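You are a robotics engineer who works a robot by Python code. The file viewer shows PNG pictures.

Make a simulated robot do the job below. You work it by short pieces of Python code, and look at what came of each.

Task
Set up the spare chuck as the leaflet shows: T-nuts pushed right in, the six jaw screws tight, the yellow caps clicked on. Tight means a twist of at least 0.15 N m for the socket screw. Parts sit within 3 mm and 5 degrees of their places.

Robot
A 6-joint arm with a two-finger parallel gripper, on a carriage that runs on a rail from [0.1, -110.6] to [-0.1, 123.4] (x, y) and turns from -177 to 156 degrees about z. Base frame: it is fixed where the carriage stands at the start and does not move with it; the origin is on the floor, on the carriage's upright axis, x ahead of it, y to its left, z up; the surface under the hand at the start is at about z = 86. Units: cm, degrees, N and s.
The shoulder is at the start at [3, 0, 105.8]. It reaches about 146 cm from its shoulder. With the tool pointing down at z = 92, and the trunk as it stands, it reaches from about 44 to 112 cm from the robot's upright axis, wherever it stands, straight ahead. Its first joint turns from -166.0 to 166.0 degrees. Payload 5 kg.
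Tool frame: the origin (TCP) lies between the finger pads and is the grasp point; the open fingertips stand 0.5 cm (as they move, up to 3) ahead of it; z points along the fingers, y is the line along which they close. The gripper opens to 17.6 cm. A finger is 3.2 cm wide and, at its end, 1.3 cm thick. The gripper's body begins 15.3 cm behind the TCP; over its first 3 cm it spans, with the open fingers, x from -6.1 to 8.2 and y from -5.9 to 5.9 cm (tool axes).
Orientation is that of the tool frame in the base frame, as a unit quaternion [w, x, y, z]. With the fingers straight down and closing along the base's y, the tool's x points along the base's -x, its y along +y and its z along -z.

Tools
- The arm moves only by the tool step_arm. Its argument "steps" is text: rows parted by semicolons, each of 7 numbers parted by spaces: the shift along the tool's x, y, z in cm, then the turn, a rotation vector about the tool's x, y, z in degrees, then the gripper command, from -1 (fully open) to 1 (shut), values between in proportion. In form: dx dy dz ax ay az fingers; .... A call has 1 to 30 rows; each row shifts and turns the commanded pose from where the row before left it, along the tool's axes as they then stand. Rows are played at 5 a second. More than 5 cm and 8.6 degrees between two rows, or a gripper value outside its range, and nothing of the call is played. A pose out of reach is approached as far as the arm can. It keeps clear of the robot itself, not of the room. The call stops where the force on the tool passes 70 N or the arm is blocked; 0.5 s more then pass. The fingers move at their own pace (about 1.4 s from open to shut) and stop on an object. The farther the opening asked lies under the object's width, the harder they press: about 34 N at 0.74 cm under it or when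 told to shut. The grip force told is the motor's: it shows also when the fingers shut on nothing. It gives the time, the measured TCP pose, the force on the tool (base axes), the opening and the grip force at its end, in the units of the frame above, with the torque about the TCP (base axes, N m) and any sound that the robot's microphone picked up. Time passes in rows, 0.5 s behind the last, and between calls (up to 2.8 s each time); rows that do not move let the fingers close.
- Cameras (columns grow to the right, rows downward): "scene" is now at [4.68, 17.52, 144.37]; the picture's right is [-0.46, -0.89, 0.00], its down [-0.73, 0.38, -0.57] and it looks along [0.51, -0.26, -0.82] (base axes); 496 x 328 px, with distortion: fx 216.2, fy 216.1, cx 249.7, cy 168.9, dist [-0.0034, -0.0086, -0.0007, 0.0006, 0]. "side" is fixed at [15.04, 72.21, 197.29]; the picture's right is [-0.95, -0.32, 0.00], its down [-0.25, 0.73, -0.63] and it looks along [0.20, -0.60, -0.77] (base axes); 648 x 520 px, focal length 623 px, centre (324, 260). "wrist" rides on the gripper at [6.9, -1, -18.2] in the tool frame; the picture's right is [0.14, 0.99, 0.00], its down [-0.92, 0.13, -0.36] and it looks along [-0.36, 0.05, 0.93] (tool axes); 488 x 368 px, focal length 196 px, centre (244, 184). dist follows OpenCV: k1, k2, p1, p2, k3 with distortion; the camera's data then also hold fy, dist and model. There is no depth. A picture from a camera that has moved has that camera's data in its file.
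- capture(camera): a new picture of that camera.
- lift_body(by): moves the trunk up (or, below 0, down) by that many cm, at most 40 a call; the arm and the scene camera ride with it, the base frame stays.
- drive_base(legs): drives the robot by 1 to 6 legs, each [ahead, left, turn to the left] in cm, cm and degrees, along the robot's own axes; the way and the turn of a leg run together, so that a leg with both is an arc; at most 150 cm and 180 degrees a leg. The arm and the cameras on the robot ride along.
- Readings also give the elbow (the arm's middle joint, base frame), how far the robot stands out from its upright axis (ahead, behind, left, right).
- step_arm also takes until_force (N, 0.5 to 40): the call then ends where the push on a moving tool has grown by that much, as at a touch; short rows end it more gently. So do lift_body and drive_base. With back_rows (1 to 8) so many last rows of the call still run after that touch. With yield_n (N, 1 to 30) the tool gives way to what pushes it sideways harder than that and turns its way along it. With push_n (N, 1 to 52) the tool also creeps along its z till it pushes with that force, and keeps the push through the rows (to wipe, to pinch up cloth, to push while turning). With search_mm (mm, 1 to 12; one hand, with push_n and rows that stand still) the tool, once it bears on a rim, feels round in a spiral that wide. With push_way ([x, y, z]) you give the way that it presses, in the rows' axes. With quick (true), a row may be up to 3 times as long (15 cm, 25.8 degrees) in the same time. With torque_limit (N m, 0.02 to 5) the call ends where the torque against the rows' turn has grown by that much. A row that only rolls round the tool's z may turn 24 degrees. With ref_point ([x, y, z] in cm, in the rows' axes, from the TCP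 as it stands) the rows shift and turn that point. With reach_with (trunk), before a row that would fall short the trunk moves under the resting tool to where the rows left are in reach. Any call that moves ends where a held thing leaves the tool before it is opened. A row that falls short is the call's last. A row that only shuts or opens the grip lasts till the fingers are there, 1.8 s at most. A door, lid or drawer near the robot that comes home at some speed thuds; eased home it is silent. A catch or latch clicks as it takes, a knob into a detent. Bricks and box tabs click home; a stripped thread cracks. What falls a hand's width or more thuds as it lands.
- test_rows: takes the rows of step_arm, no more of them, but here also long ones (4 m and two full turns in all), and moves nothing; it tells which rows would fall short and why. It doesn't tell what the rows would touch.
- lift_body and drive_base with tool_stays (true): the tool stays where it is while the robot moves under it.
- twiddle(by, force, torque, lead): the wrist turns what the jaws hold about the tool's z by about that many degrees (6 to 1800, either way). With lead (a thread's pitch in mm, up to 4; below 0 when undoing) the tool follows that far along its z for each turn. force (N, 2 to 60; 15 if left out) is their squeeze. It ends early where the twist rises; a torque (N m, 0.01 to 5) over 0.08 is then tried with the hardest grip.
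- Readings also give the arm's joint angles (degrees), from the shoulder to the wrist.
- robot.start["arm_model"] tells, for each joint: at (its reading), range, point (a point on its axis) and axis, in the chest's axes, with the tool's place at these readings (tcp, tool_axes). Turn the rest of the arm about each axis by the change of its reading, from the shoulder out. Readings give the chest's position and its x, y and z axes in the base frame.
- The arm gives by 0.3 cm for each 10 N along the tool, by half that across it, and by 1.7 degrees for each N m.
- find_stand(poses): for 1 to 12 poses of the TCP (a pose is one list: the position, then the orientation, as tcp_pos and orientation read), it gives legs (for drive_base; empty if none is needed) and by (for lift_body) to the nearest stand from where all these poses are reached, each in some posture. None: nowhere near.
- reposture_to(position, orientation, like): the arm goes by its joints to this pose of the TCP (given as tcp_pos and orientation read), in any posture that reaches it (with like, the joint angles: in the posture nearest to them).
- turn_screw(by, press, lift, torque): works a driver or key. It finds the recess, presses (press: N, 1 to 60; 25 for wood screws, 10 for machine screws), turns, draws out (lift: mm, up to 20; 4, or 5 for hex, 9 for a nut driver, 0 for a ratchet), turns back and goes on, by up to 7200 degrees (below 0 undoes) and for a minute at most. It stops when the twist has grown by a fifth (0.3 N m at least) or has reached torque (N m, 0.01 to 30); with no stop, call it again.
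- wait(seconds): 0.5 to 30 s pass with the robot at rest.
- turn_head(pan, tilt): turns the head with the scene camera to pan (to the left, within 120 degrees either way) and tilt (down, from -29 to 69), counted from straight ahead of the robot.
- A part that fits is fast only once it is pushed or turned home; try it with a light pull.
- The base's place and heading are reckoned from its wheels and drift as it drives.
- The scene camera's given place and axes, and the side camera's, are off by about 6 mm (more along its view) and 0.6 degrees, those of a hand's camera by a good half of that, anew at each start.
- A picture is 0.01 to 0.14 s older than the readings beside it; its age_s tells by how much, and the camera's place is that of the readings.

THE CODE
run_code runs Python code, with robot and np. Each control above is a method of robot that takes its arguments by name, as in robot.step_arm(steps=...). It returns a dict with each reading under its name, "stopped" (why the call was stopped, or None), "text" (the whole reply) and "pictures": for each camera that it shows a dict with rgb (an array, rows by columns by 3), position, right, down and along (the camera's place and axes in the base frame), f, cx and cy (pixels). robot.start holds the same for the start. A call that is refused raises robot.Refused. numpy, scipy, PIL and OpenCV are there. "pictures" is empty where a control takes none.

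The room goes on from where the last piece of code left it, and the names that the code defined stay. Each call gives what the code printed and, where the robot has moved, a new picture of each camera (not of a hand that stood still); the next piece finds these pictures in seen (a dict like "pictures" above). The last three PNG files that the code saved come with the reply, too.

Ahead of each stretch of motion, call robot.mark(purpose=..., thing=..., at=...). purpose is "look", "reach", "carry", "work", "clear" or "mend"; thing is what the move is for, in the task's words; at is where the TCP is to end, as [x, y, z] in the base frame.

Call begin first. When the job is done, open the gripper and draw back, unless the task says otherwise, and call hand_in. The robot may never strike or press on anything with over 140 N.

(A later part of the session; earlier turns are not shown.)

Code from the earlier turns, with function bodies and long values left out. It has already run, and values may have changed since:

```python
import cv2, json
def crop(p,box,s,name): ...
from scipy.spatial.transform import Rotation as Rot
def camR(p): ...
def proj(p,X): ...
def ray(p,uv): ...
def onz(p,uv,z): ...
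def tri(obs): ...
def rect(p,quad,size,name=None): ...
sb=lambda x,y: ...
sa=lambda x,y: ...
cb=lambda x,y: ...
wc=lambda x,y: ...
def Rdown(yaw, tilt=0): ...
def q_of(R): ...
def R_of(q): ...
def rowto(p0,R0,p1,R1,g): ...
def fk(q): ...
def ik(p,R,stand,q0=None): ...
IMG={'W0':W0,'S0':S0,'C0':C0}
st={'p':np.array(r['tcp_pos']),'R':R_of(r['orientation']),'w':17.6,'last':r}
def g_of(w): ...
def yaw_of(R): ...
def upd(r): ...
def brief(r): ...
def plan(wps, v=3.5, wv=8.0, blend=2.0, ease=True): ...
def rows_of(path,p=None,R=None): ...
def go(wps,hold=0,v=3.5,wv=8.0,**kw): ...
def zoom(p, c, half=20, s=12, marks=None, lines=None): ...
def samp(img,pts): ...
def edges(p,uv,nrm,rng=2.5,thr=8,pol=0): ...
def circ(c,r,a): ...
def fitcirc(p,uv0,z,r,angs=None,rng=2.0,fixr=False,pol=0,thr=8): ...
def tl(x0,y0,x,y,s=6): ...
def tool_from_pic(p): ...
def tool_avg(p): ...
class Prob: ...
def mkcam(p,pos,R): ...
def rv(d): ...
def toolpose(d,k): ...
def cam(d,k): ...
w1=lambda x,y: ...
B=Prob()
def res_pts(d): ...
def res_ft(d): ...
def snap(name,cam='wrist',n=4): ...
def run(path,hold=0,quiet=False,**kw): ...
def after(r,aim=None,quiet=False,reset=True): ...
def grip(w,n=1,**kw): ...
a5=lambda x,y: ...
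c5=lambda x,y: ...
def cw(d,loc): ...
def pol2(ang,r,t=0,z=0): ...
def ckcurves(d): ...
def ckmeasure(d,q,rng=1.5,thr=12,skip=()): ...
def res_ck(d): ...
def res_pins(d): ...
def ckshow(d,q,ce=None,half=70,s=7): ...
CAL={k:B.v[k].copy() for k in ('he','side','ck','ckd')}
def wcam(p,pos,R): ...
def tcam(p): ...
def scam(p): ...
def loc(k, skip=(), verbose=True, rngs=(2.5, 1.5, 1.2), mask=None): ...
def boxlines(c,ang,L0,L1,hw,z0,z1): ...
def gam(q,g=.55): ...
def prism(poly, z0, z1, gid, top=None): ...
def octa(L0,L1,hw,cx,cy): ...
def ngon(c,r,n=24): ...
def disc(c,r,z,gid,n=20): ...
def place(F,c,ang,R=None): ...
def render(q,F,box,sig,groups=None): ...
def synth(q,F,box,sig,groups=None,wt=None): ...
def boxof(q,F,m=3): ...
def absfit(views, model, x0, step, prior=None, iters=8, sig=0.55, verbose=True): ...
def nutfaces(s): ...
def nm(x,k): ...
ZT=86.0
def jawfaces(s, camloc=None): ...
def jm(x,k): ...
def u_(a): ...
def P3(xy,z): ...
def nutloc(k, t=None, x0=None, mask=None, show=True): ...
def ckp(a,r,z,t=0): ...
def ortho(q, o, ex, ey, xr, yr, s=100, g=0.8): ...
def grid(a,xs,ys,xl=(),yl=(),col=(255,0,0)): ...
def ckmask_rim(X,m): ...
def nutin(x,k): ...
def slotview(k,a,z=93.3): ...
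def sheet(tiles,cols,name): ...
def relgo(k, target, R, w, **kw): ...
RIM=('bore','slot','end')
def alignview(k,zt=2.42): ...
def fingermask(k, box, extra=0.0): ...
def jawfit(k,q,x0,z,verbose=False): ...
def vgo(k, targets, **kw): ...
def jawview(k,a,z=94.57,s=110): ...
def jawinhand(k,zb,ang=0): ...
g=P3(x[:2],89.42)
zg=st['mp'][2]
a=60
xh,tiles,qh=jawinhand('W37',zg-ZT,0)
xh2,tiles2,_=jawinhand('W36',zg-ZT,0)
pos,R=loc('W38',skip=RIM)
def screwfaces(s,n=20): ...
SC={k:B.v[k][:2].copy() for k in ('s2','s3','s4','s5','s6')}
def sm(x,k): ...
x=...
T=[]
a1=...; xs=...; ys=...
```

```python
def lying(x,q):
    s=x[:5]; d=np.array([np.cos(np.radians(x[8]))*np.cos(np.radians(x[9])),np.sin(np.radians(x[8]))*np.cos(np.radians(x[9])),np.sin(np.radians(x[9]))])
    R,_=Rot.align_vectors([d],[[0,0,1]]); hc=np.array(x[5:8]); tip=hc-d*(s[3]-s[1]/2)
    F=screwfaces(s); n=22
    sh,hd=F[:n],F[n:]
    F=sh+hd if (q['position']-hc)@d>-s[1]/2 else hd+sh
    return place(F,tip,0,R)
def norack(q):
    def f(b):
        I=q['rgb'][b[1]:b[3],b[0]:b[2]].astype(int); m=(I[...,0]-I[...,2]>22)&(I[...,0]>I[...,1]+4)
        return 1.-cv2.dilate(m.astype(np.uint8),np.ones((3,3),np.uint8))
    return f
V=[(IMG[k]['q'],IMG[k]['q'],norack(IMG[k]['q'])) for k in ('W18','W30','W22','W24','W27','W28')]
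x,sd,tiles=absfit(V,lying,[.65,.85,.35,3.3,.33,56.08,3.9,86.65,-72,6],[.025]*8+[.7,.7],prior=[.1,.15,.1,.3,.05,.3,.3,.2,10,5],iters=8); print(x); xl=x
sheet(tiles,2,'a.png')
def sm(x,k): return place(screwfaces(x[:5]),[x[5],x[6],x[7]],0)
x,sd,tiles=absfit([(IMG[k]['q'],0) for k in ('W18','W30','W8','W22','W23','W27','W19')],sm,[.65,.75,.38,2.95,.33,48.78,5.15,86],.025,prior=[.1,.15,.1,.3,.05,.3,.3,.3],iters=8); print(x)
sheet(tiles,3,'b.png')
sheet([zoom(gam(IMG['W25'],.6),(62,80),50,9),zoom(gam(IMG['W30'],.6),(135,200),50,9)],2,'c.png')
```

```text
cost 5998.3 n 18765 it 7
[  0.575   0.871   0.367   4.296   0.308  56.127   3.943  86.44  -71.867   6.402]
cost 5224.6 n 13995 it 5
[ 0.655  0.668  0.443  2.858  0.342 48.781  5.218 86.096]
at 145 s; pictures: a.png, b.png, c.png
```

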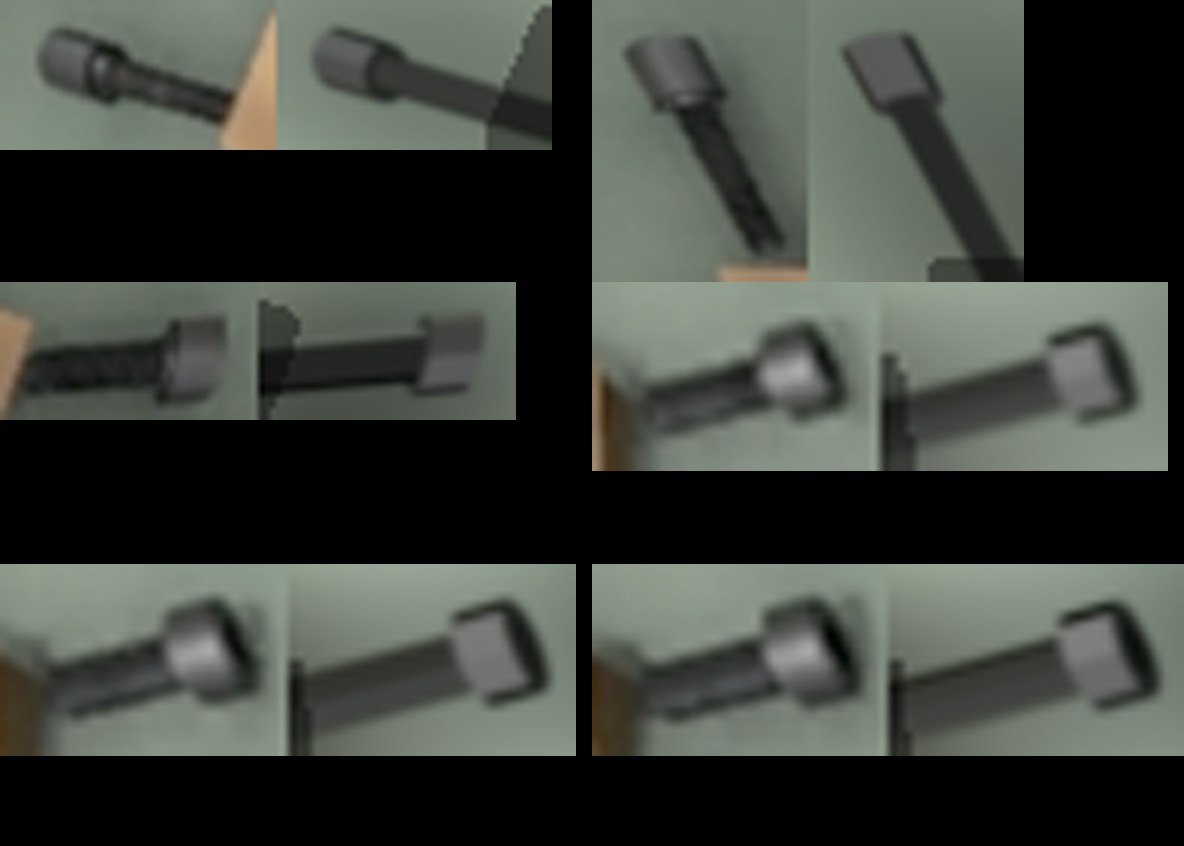

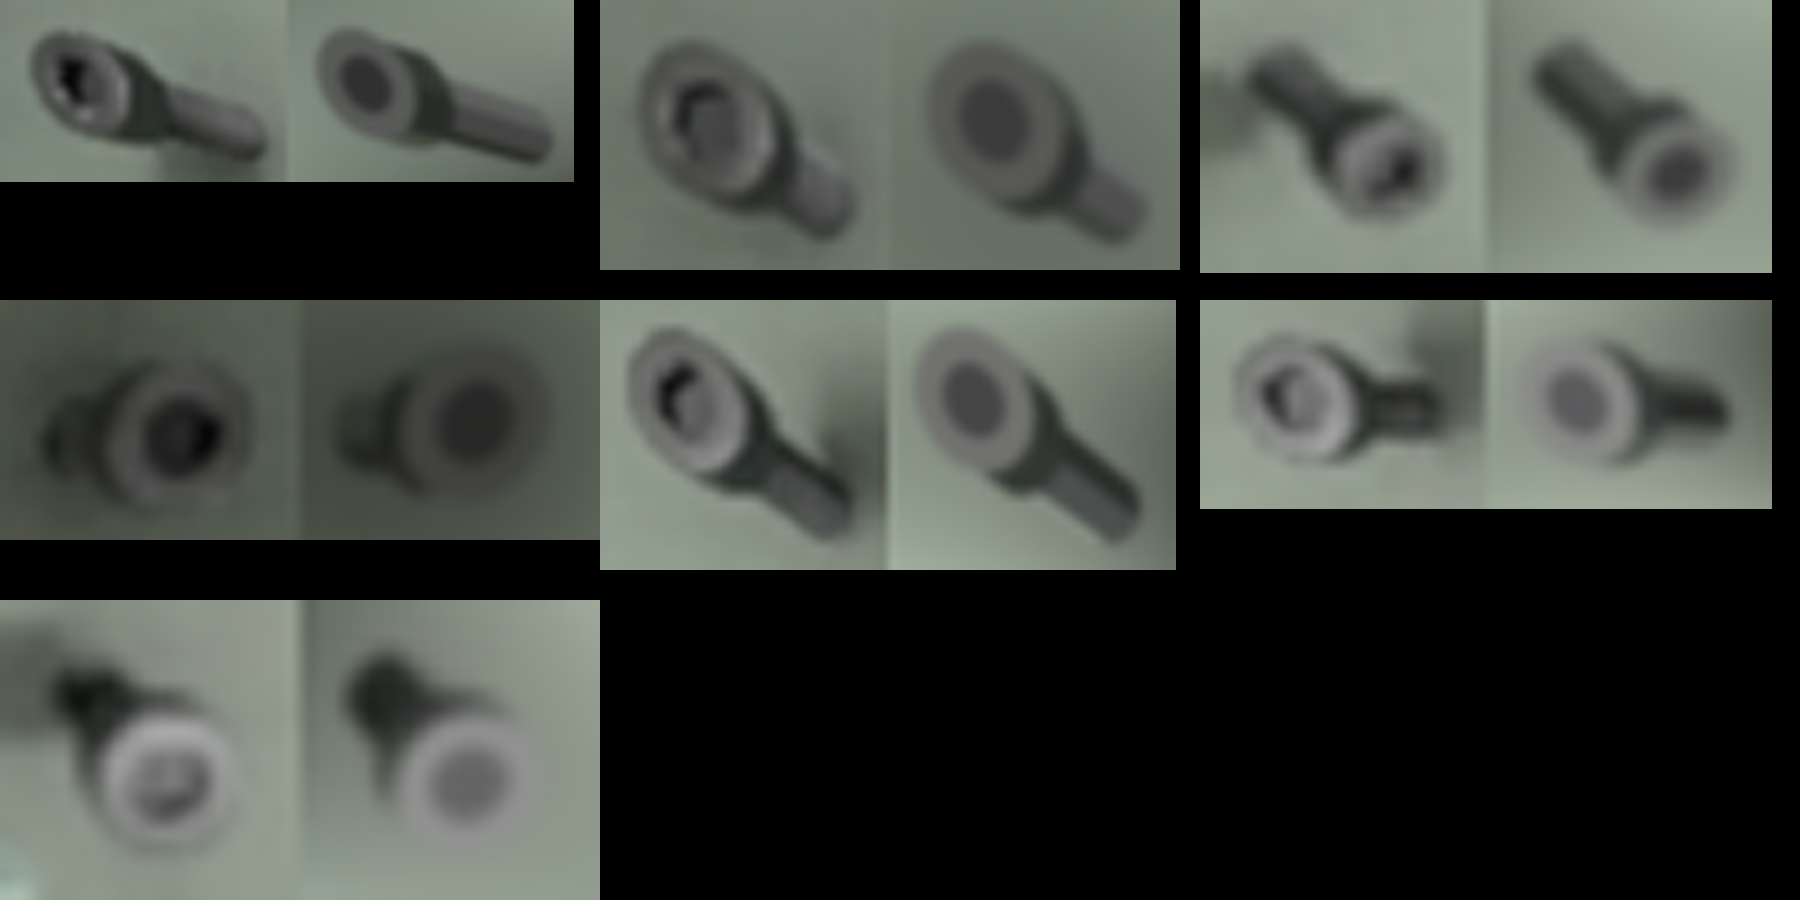

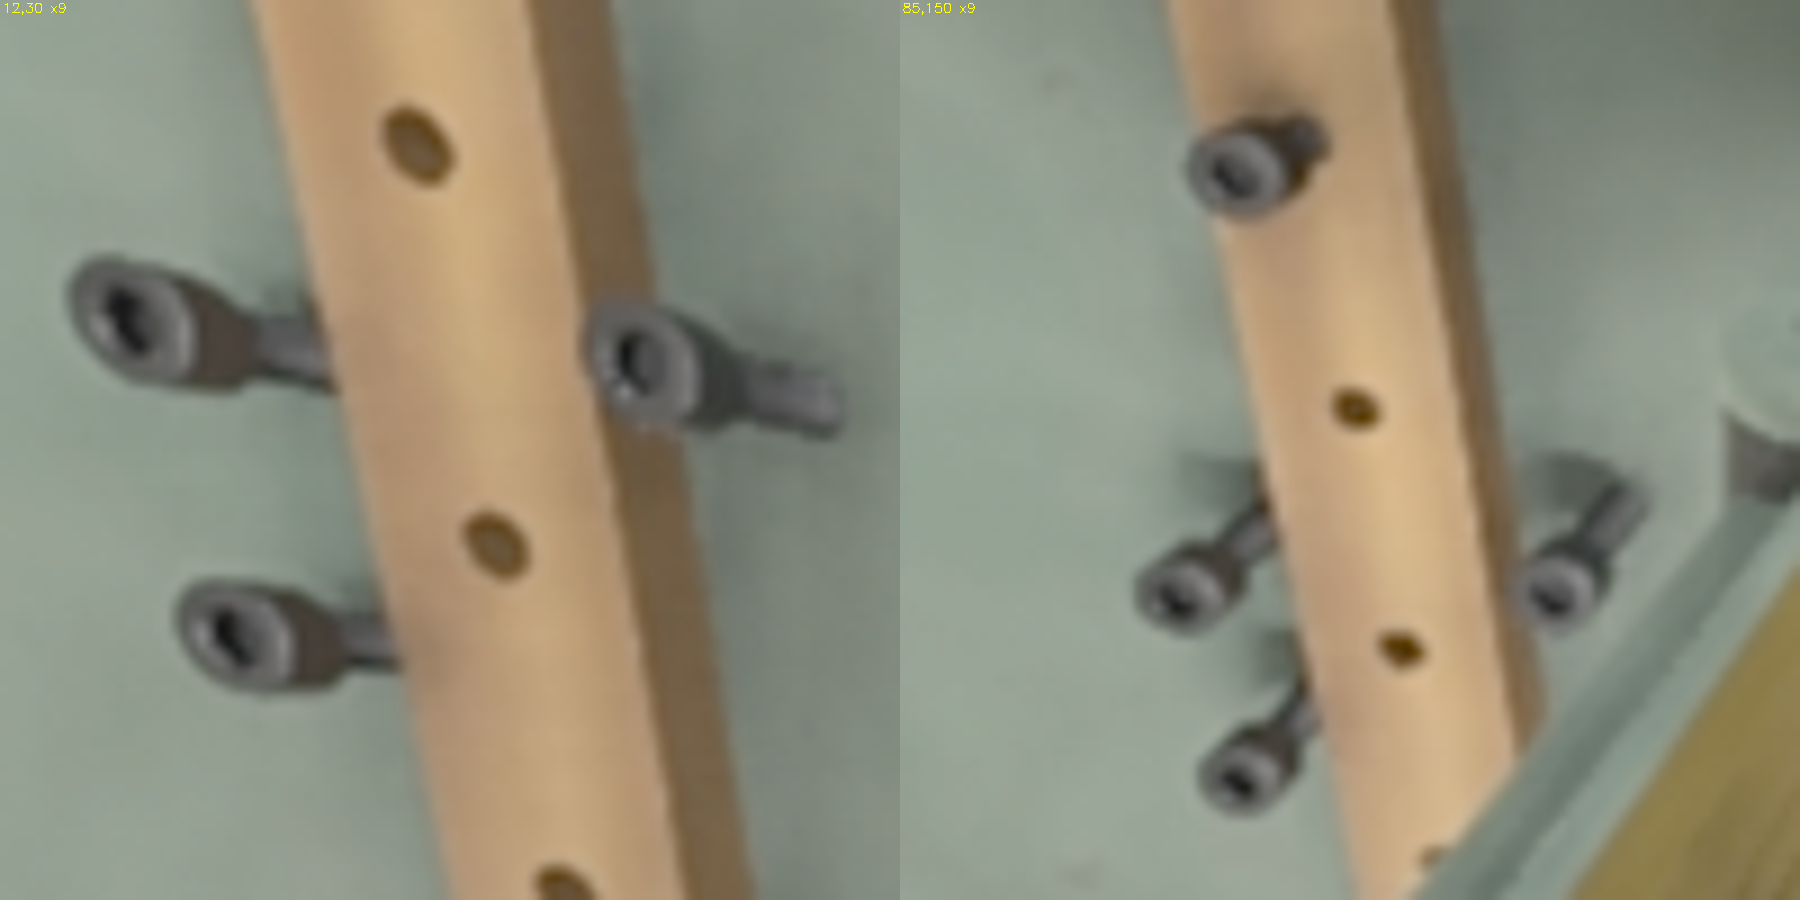

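```python
SCR=np.array([.65,.75,.40,2.95,.34])
SC['s2']=np.array([48.78,5.19])
robot.mark(purpose='clear',thing='jaw',at=[float(v) for v in ckp(a,5.3,101.5)])
p0=st['p'].copy(); p0[2]=96.83
r=run([(p0,st['R'],2.5)]+[(p0,st['R'],3.4)]*2,quiet=True)
r=go([(P3(p0,101.3),None,3.4)],v=1.8,quiet=True)
snap('W39',n=6); loc('W39',skip=RIM)
XO=1.0
def tcp_for(xy,yaw,z,xo=XO): return P3(xy,z)+xo*u_(yaw)   # tool +x points along yaw+180
g=tcp_for(SC['s2'],60,92.8)
robot.mark(purpose='reach',thing='jaw screw',at=[float(g[0]),float(g[1]),91.1])
r=go([(P3(g,99)+[0,-1.5,0],None,2.6),(P3(g,95.5),None,2.4),(g,None,2.3,1.5)],v=3)
def screwloc(k,xy,zb=ZT):
    p=IMG[k]; p['T']=tool_avg(p); q=p['q']=wcam(p,*p['T'])
    x,sd,tiles=absfit([(q,0,lambda b:fingermask(k,b)*norack(q)(b))],lambda x,_:place(screwfaces(SCR),[x[0],x[1],zb],0),xy,.025,iters=6,verbose=False)
    print('screw',x,'in tool',p['T'][1].inv().apply(P3(x,zb+2.6)-p['T'][0])); return x,tiles
snap('W40',n=6); x,tiles=screwloc('W40',SC['s2'])
sheet([jawview('W39',60,94.68,80),zoom(gam(IMG['W40'],.7),(246,160),25,13)]+tiles,3,'a.png')
```

```text
W39 pose [ 50.733  -4.95  101.267] e [ 0.122 -0.063 -0.003 -0.005 -0.004  0.003] n 85 med 0.11 vs cmd [-0.031 -0.002 -0.033] [-0.068 -0.058 -0.011]
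t 149.6 p [49.28, 6.08, 92.72] yaw 60.00 z [-0.004, -0.0, -1.0] F [-0.1, -0.3, -0.4] M [0.03, -0.01, -0.01] w 2.37 gf 0.1 stop None
   | joints allow a turn about the tool's z of: [170.0, -160.0]
   aim [49.28  6.06 92.8 ] err [ 0.    0.02 -0.08] [-0.15  0.13  0.05] [-0.02  0.26  0.  ] [-0.13  0.37 -0.13]
screw [48.747  5.327] in tool [ 0.912 -0.024  4.188]
at 150 s; pictures: scene, wrist, side, a.png
```

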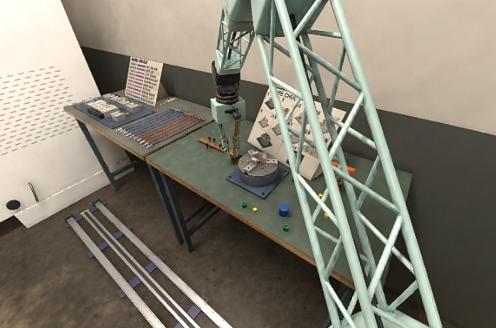

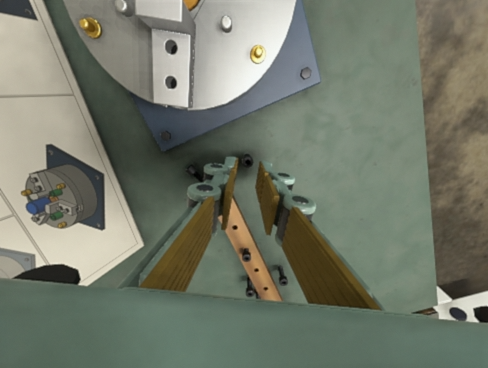

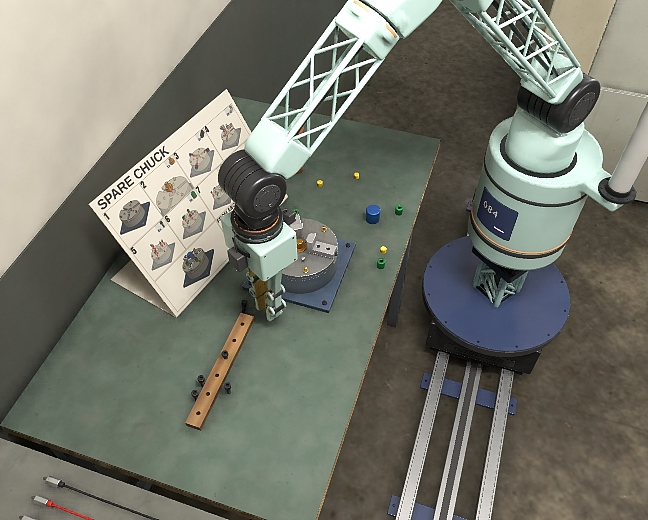

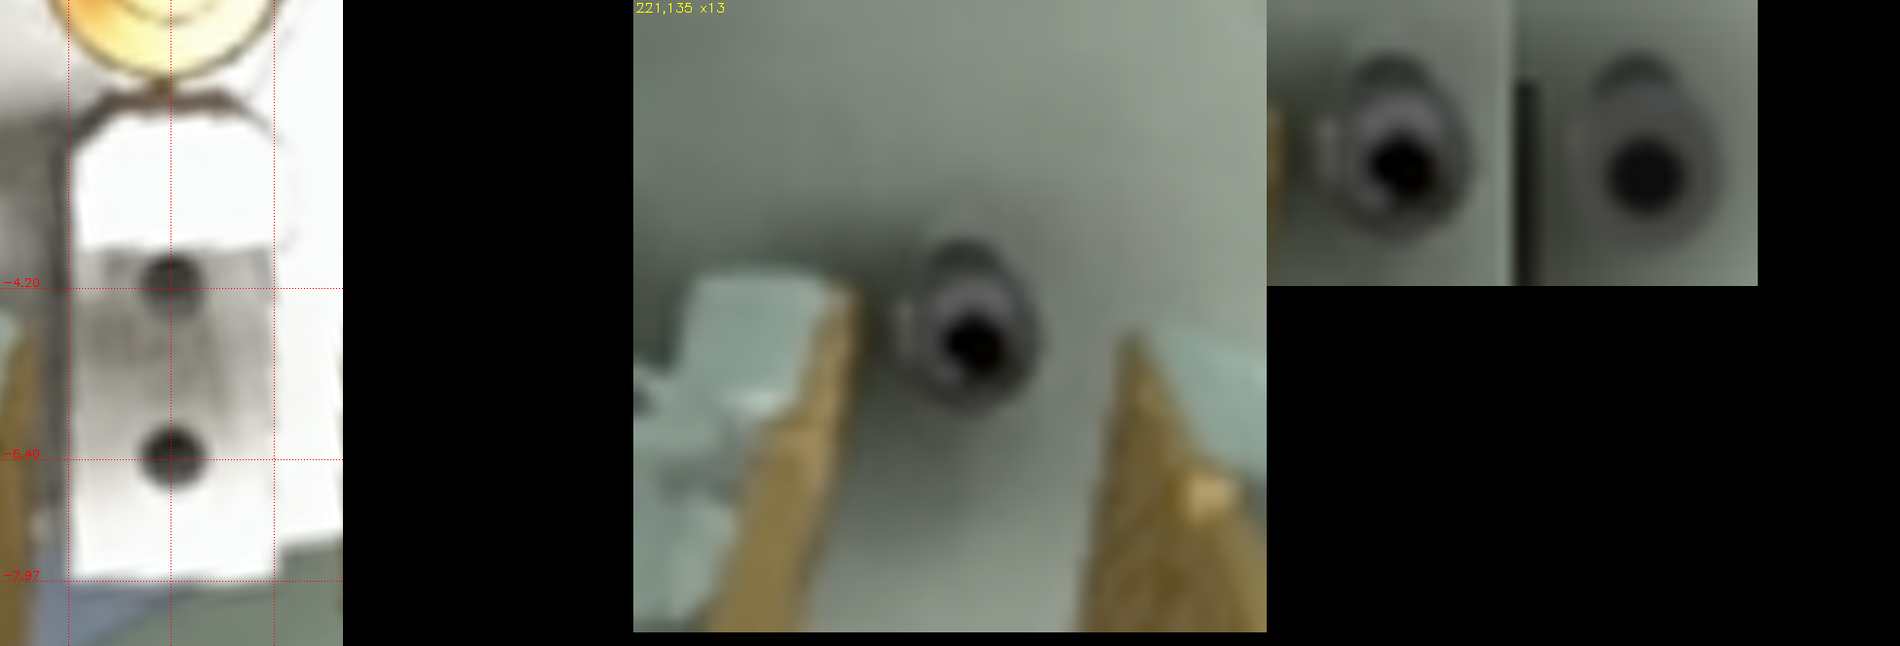

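```python
def closeon(ws=(1.7,1.45,1.2,.9,0,0)):
    return run([(st['p'].copy(),st['R'],w) for w in ws])
r=go([(P3(st['p'],91.05),None,2.0)],v=.7,quiet=True)
r=closeon(); zg=st['mp'][2]
snap('W41',n=6)
a=60
robot.mark(purpose='carry',thing='jaw screw',at=[float(v) for v in ckp(a,5.2,98.3)])
p0=st['p'].copy()
r=go([(P3(p0,97),None,None,2.2),(P3(p0,102)+[.6,-3,0],None,None),(ckp(a,5.3,102.3),None,None),(ckp(a,5.2,100.3),None,None,1.2)])
snap('W42',n=8); pos,R=loc('W42',skip=RIM)
def screwinhand(k,zg,x0=(1.0,0)):
    q=wcam(IMG[k],np.zeros(3),Rdown(180)); zb=-(zg-ZT)
    A=np.arange(0,361,10.)
    L=[proj(q,circ([x0[0],x0[1],zb+2.95],.65,A)),proj(q,circ([x0[0],x0[1],zb+2.95],.34,A)),proj(q,circ([x0[0],x0[1],zb],.4,A))]
    return q,L
q,L=screwinhand('W42',zg)
Hq=IMG['W42']['q']; L2=[proj(Hq,circ(ckp(a,rr,94.68),.42,np.arange(0,361,10.))) for rr in (4.17,6.37)]
sheet([zoom(gam(IMG['W41'],.6),(246,166),16,18,None,L),zoom(gam(IMG['W42'],.6),(246,166),16,18,None,L+L2),zoom(gam(IMG['W42'],.6),(246,166),16,18),zoom(snap('S42','side'),(280,245),24,12)],3,'a.png')
```

```text
t 152.2 p [49.14, 6.04, 91.02] yaw 60.00 z [0.001, 0.003, -1.0] F [0.8, 0.5, -0.7] M [0.01, 0.04, 0.03] w 1.29 gf 30.6 stop None
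   | mean force: [-0.01, -0.1, -0.08]
   | joints allow a turn about the tool's z of: [170.0, -160.0]
   aim [49.28  6.06 91.05] err [-0.14 -0.02 -0.03] [-0.09  0.03 -0.03] [ 0.16 -0.04  0.  ] [ 0.15 -0.08 -0.11]
t 154.7 p [50.56, -4.97, 100.16] yaw 60.00 z [-0.001, 0.002, -1.0] F [0.3, -0.4, 0.3] M [0.0, 0.03, 0.0] w 1.29 gf 30.7 stop None
   | joints allow a turn about the tool's z of: [180.0, -160.0]
   aim [ 50.71  -5.04 100.3 ] err [-0.15  0.07 -0.14] [-0.05  0.06 -0.06] [0.1  0.06 0.  ] [ 0.03  0.   -0.15]
W42 pose [ 50.639  -5.065 100.23 ] e [ 0.03  -0.089  0.028 -0.004 -0.     0.002] n 82 med 0.11 vs cmd [-0.07  -0.021 -0.07 ] [ 0.059  0.031 -0.073]
at 155 s; pictures: scene, wrist, side, a.png
```

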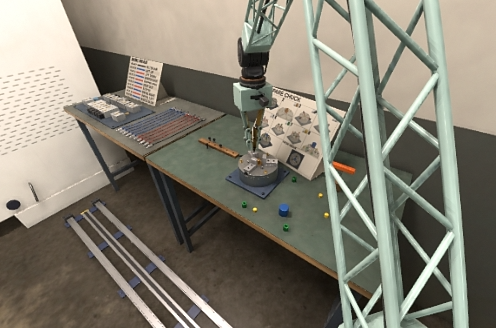

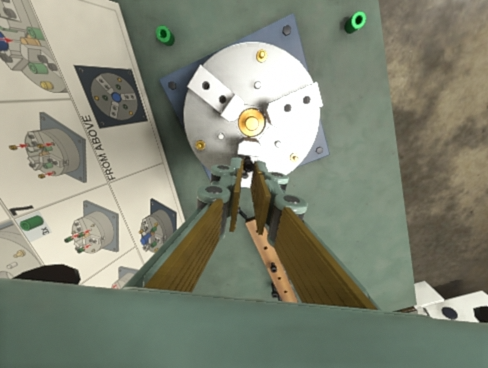

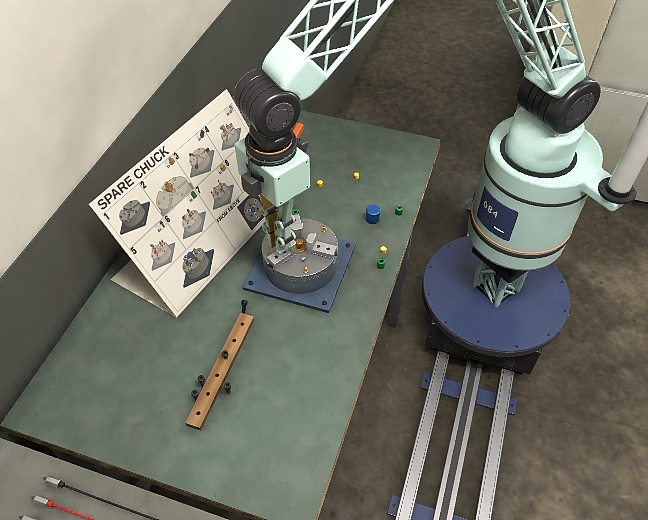

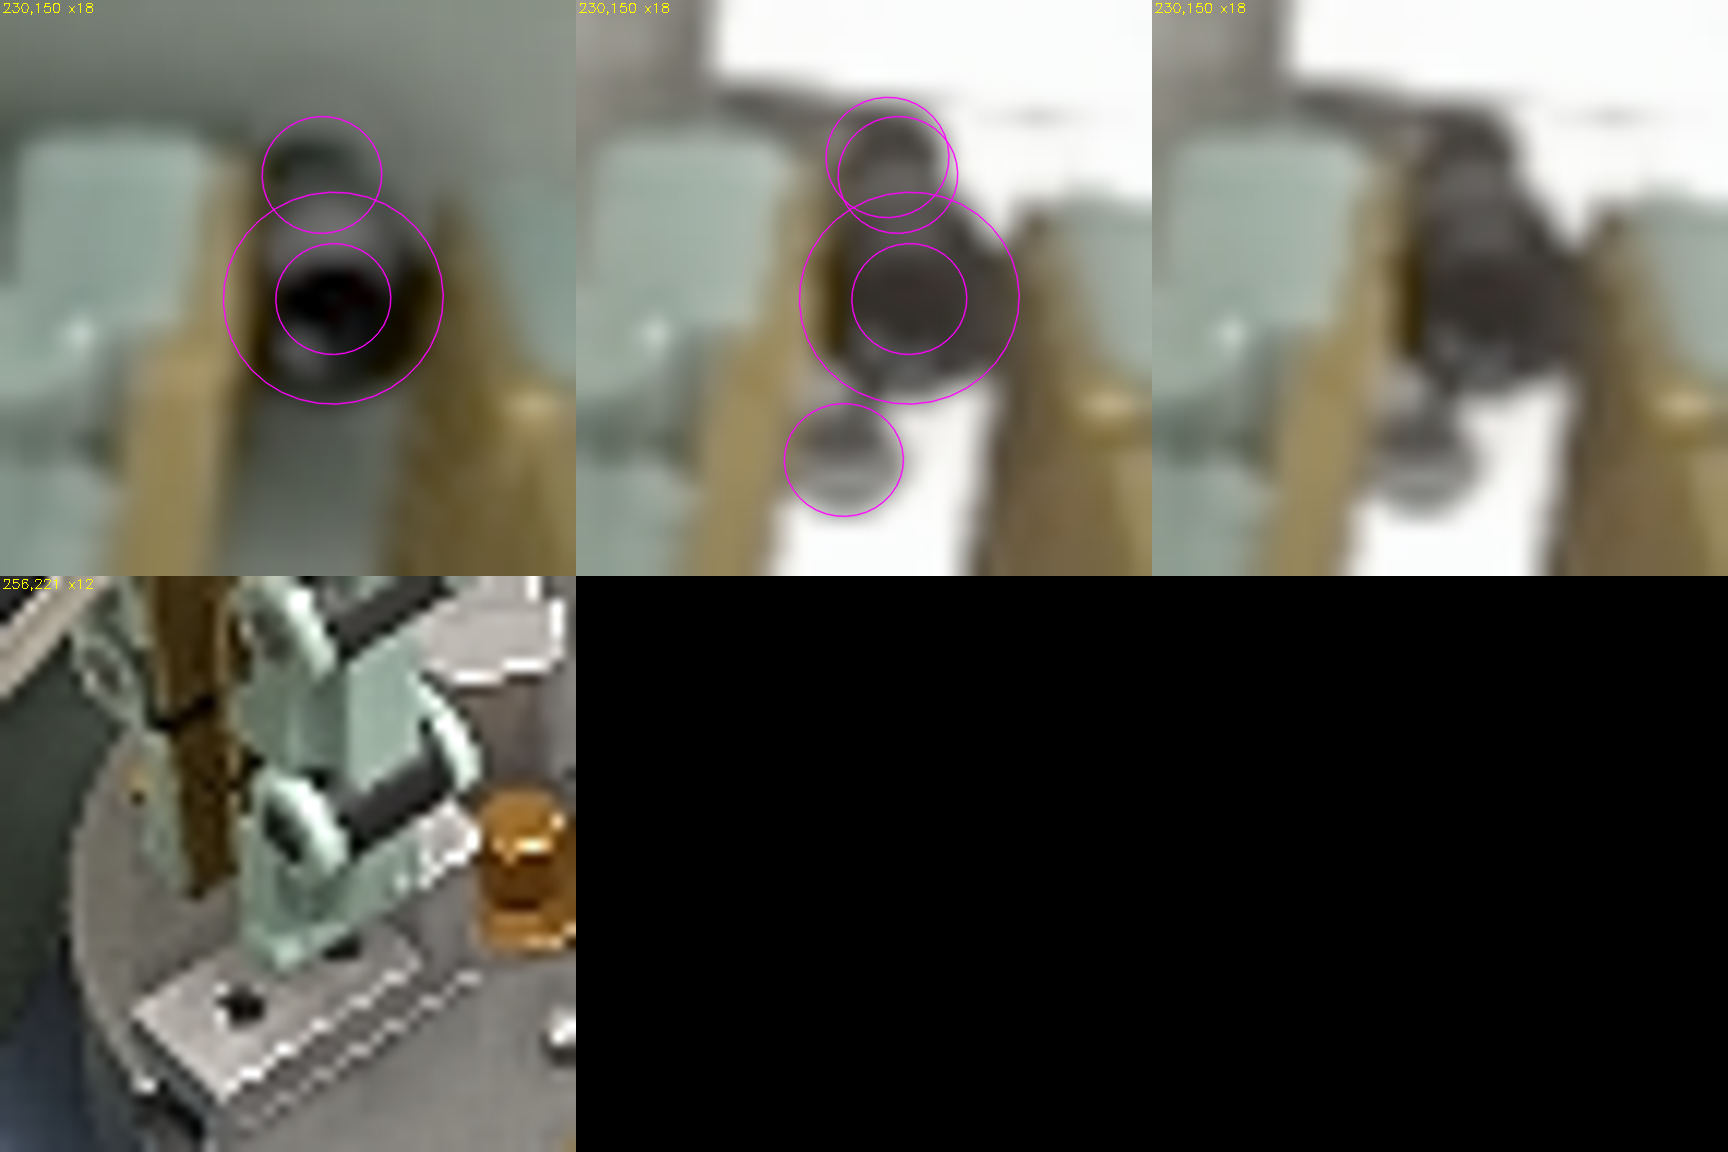

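```python
r=vgo('W42',[(ckp(a,5.17,99.9,.02),Rdown(60),None),(ckp(a,5.17,97.95,.02),None,None)],v=.2,until_force=4,hold=2)
snap('W43',n=6); pos,R=loc('W43',skip=RIM)
sheet([zoom(gam(IMG['W43'],.6),(246,166),20,16,None,L),jawview('W43',60,94.68,80),zoom(snap('S43','side'),(280,245),24,13)],3,'a.png')
```

```text
t 158.1 p [50.64, -4.84, 97.92] yaw 60.00 z [-0.0, 0.004, -1.0] F [-0.7, 0.8, -0.8] M [0.05, 0.06, -0.01] w 1.29 gf 30.8 stop None
   | mean force: [-1.07, 0.13, -0.49]
   | joints allow a turn about the tool's z of: [180.0, -160.0]
   aim [50.68 -5.06 97.95] err [-0.04  0.22 -0.03] [-0.01  0.05  0.02] [0.26 0.02 0.  ] [ 0.13  0.07 -0.09]
W43 pose [50.698 -5.047 97.95 ] e [ 0.046 -0.124  0.004 -0.003  0.     0.002] n 82 med 0.11 vs cmd [0.02  0.012 0.   ] [ 0.19   0.041 -0.044]
at 158 s; pictures: scene, wrist, side, a.png
```

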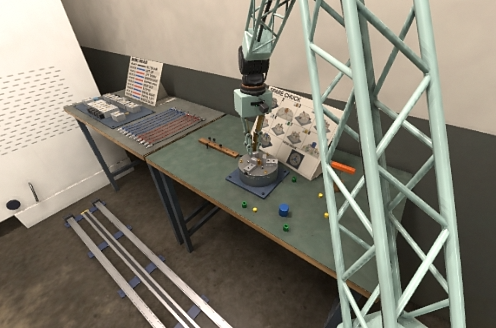

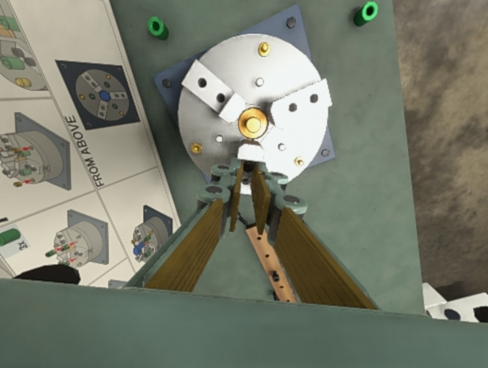

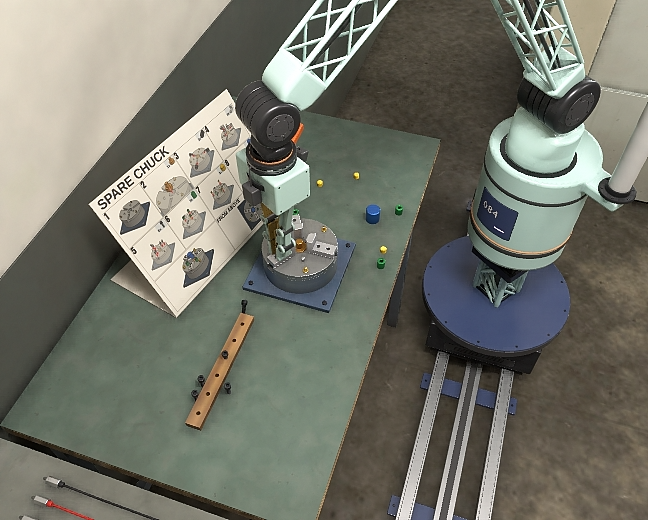

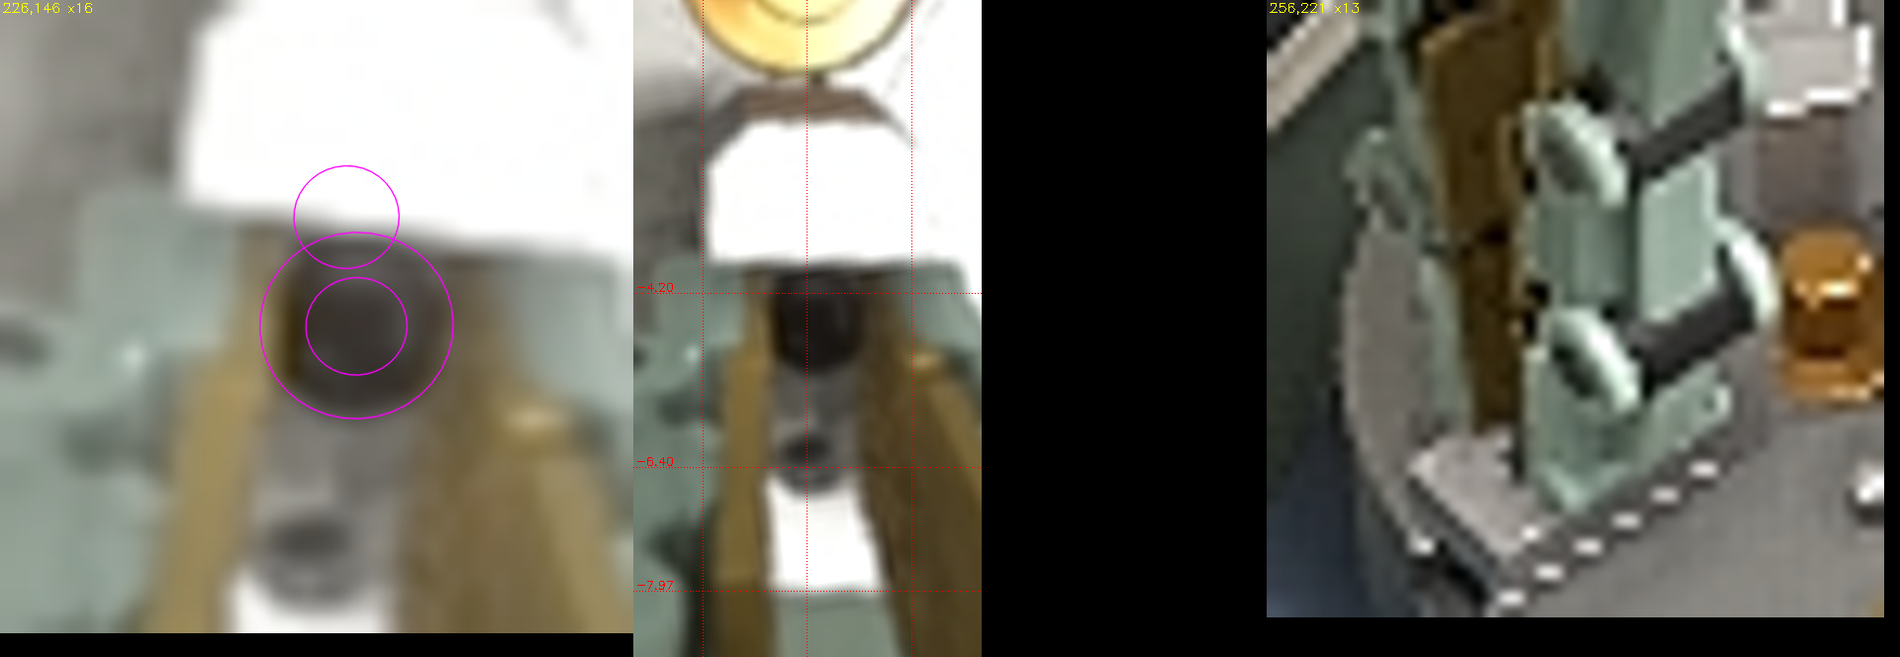

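```python
def letgo(w,ztop,hold=2,v=1.8,quiet=True):
    p0=st['p'].copy(); run([(p0,st['R'],w)]*hold,quiet=True); return go([(P3(p0,ztop),None,w)],v=v,quiet=quiet)
robot.mark(purpose='clear',thing='jaw screw',at=[float(v) for v in ckp(a,5.17,101)])
r=letgo(2.2,101.3)
snap('W44',n=6); loc('W44',skip=RIM); snap('S44','side')
g=tcp_for(SC['s5'],60,92.8)
robot.mark(purpose='reach',thing='jaw screw',at=[float(g[0]),float(g[1]),91.1])
r=go([(P3(g,99)+[-.5,-4,0],None,2.3),(P3(g,95.5),None,2.3),(g,None,2.3,1.5)])
snap('W45',n=6); x,tiles=screwloc('W45',SC['s5']); snap('S45','side')
sheet([zoom(gam(IMG['W44'],.7),(246,160),25,12),zoom(gam(IMG['W45'],.7),(246,150),35,9),zoom(IMG['S45'],(280,250),24,13)]+tiles,3,'a.png')
```

```text
W44 pose [ 50.785  -4.987 101.375] e [ 0.036 -0.044  0.034 -0.004 -0.001  0.002] n 81 med 0.12 vs cmd [0.108 0.073 0.075] [-0.132 -0.274 -0.086]
t 163.1 p [56.23, 28.48, 92.71] yaw 59.84 z [-0.001, -0.003, -1.0] F [0.2, 0.0, -0.1] M [0.0, 0.0, -0.02] w 2.24 gf 0.0 stop None
   | joints allow a turn about the tool's z of: [170.0, -170.0]
   aim [56.4  28.33 92.8 ] err [-0.17  0.15 -0.09] [-0.09  0.15 -0.09] [-0.16  0.04 -0.16] [-0.38  0.04 -0.06]
screw [55.643 27.51 ] in tool [1.136 0.061 4.113]
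at 163 s; pictures: scene, wrist, side, a.png
```

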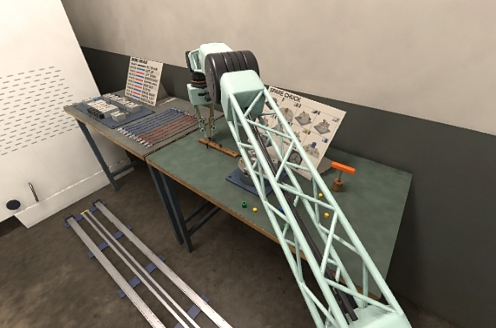

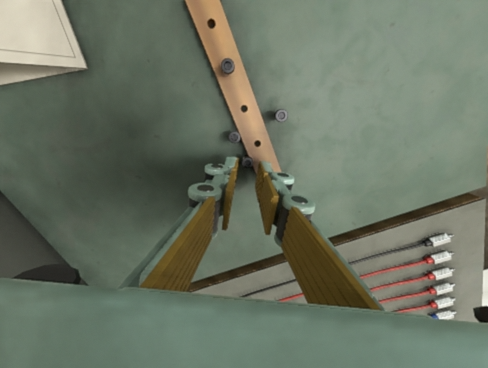

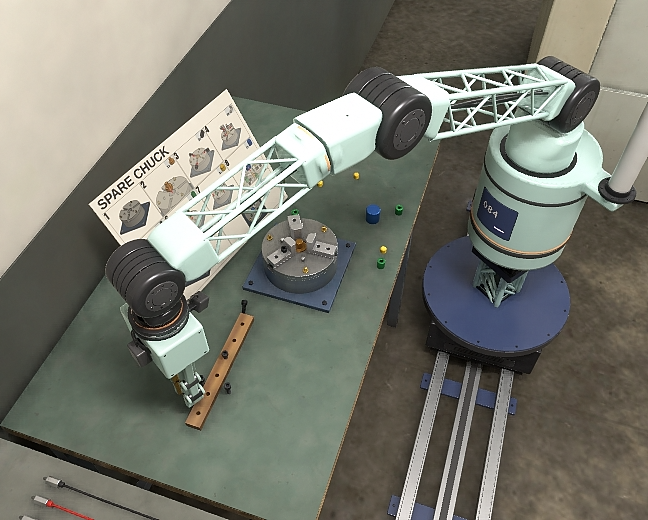

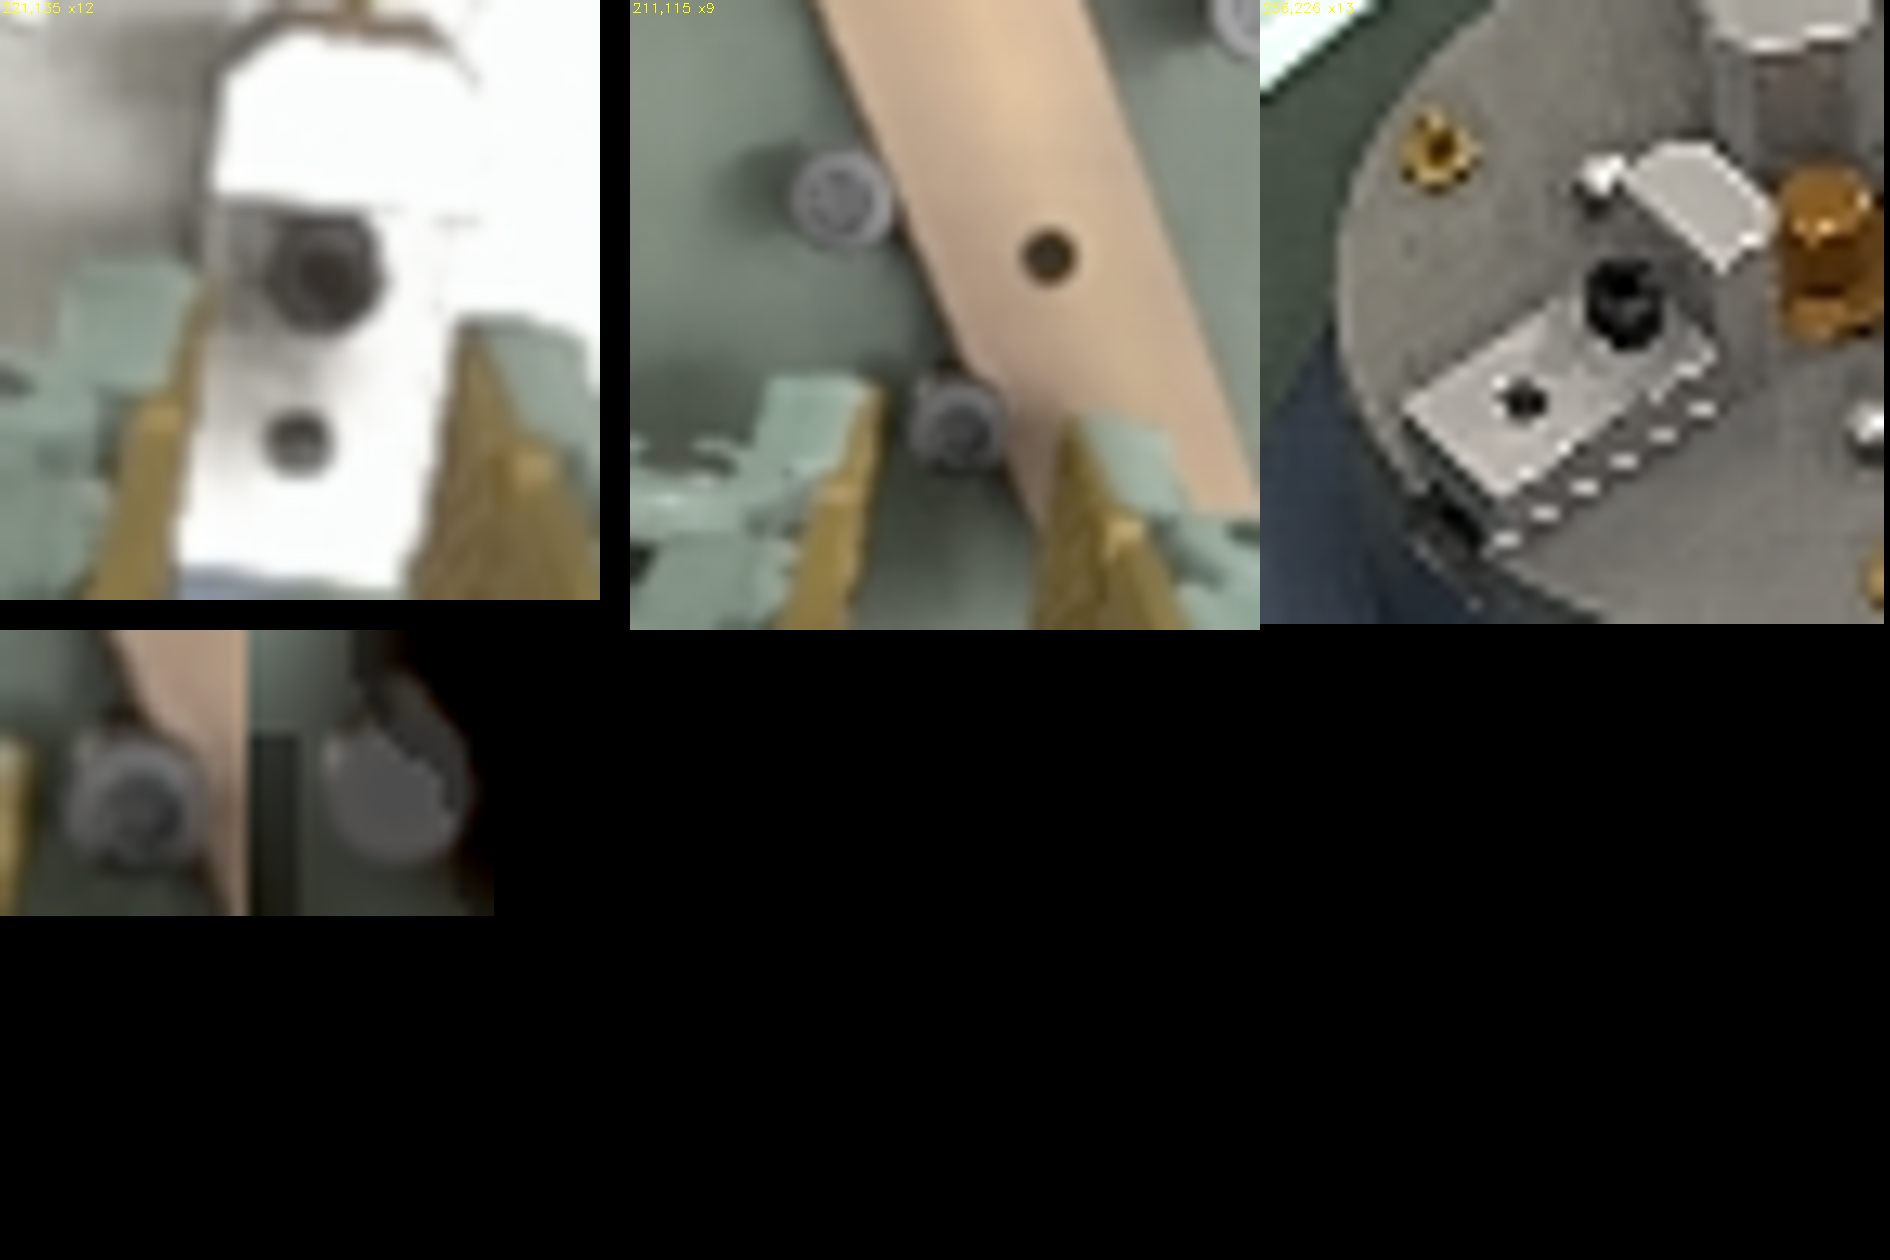

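```python
def headloc(k,uv0=None,xy=None,ztop=88.95,rad=.63):
    p=IMG[k]; p['T']=tool_avg(p); q=p['q']=wcam(p,*p['T'])
    if uv0 is None: uv0=proj(q,P3(xy,ztop))[0]
    yaw=yaw_of(p['T'][1]); f=fitcirc(q,uv0,ztop,rad,angs=yaw+np.arange(-120,121,10.),rng=1.8,fixr=True,thr=3)
    print(k,'head',f['c'],f['uv'],'rms %.2f'%f['rms'],'in tool',p['T'][1].inv().apply(f['c']-p['T'][0]))
    return f['c'],zoom(gam(p,.7),f['uv'],14,20,[f['uv']],[f['line']])
c40,t1_=headloc('W40',(248,162.2)); c45,t2_=headloc('W45',(247.7,162.4))
T=[t1_,t2_]
for s in ('s4','s6','s3'):
    c_,t=headloc('W45',xy=SC[s]); SC[s]=c_[:2].copy(); T.append(t)
sheet(T,3,'a.png')
```

```text
W40 head [48.748  5.229 88.95 ] [247.49  162.237] rms 0.35 in tool [ 0.998 -0.073  3.838]
W45 head [55.799 27.536 88.95 ] [247.652 162.095] rms 0.41 in tool [ 1.037 -0.061  3.763]
W45 head [56.099 24.468 88.95 ] [234.605 137.857] rms 0.42 in tool [ 3.54  -1.86   3.777]
W45 head [50.647 23.997 88.95 ] [280.597 113.472] rms 0.61 in tool [6.683 2.62  3.783]
W45 head [53.945 17.981 88.95 ] [228.489  66.216] rms 0.59 in tool [10.232 -3.251  3.809]
at 163 s; pictures: a.png
```

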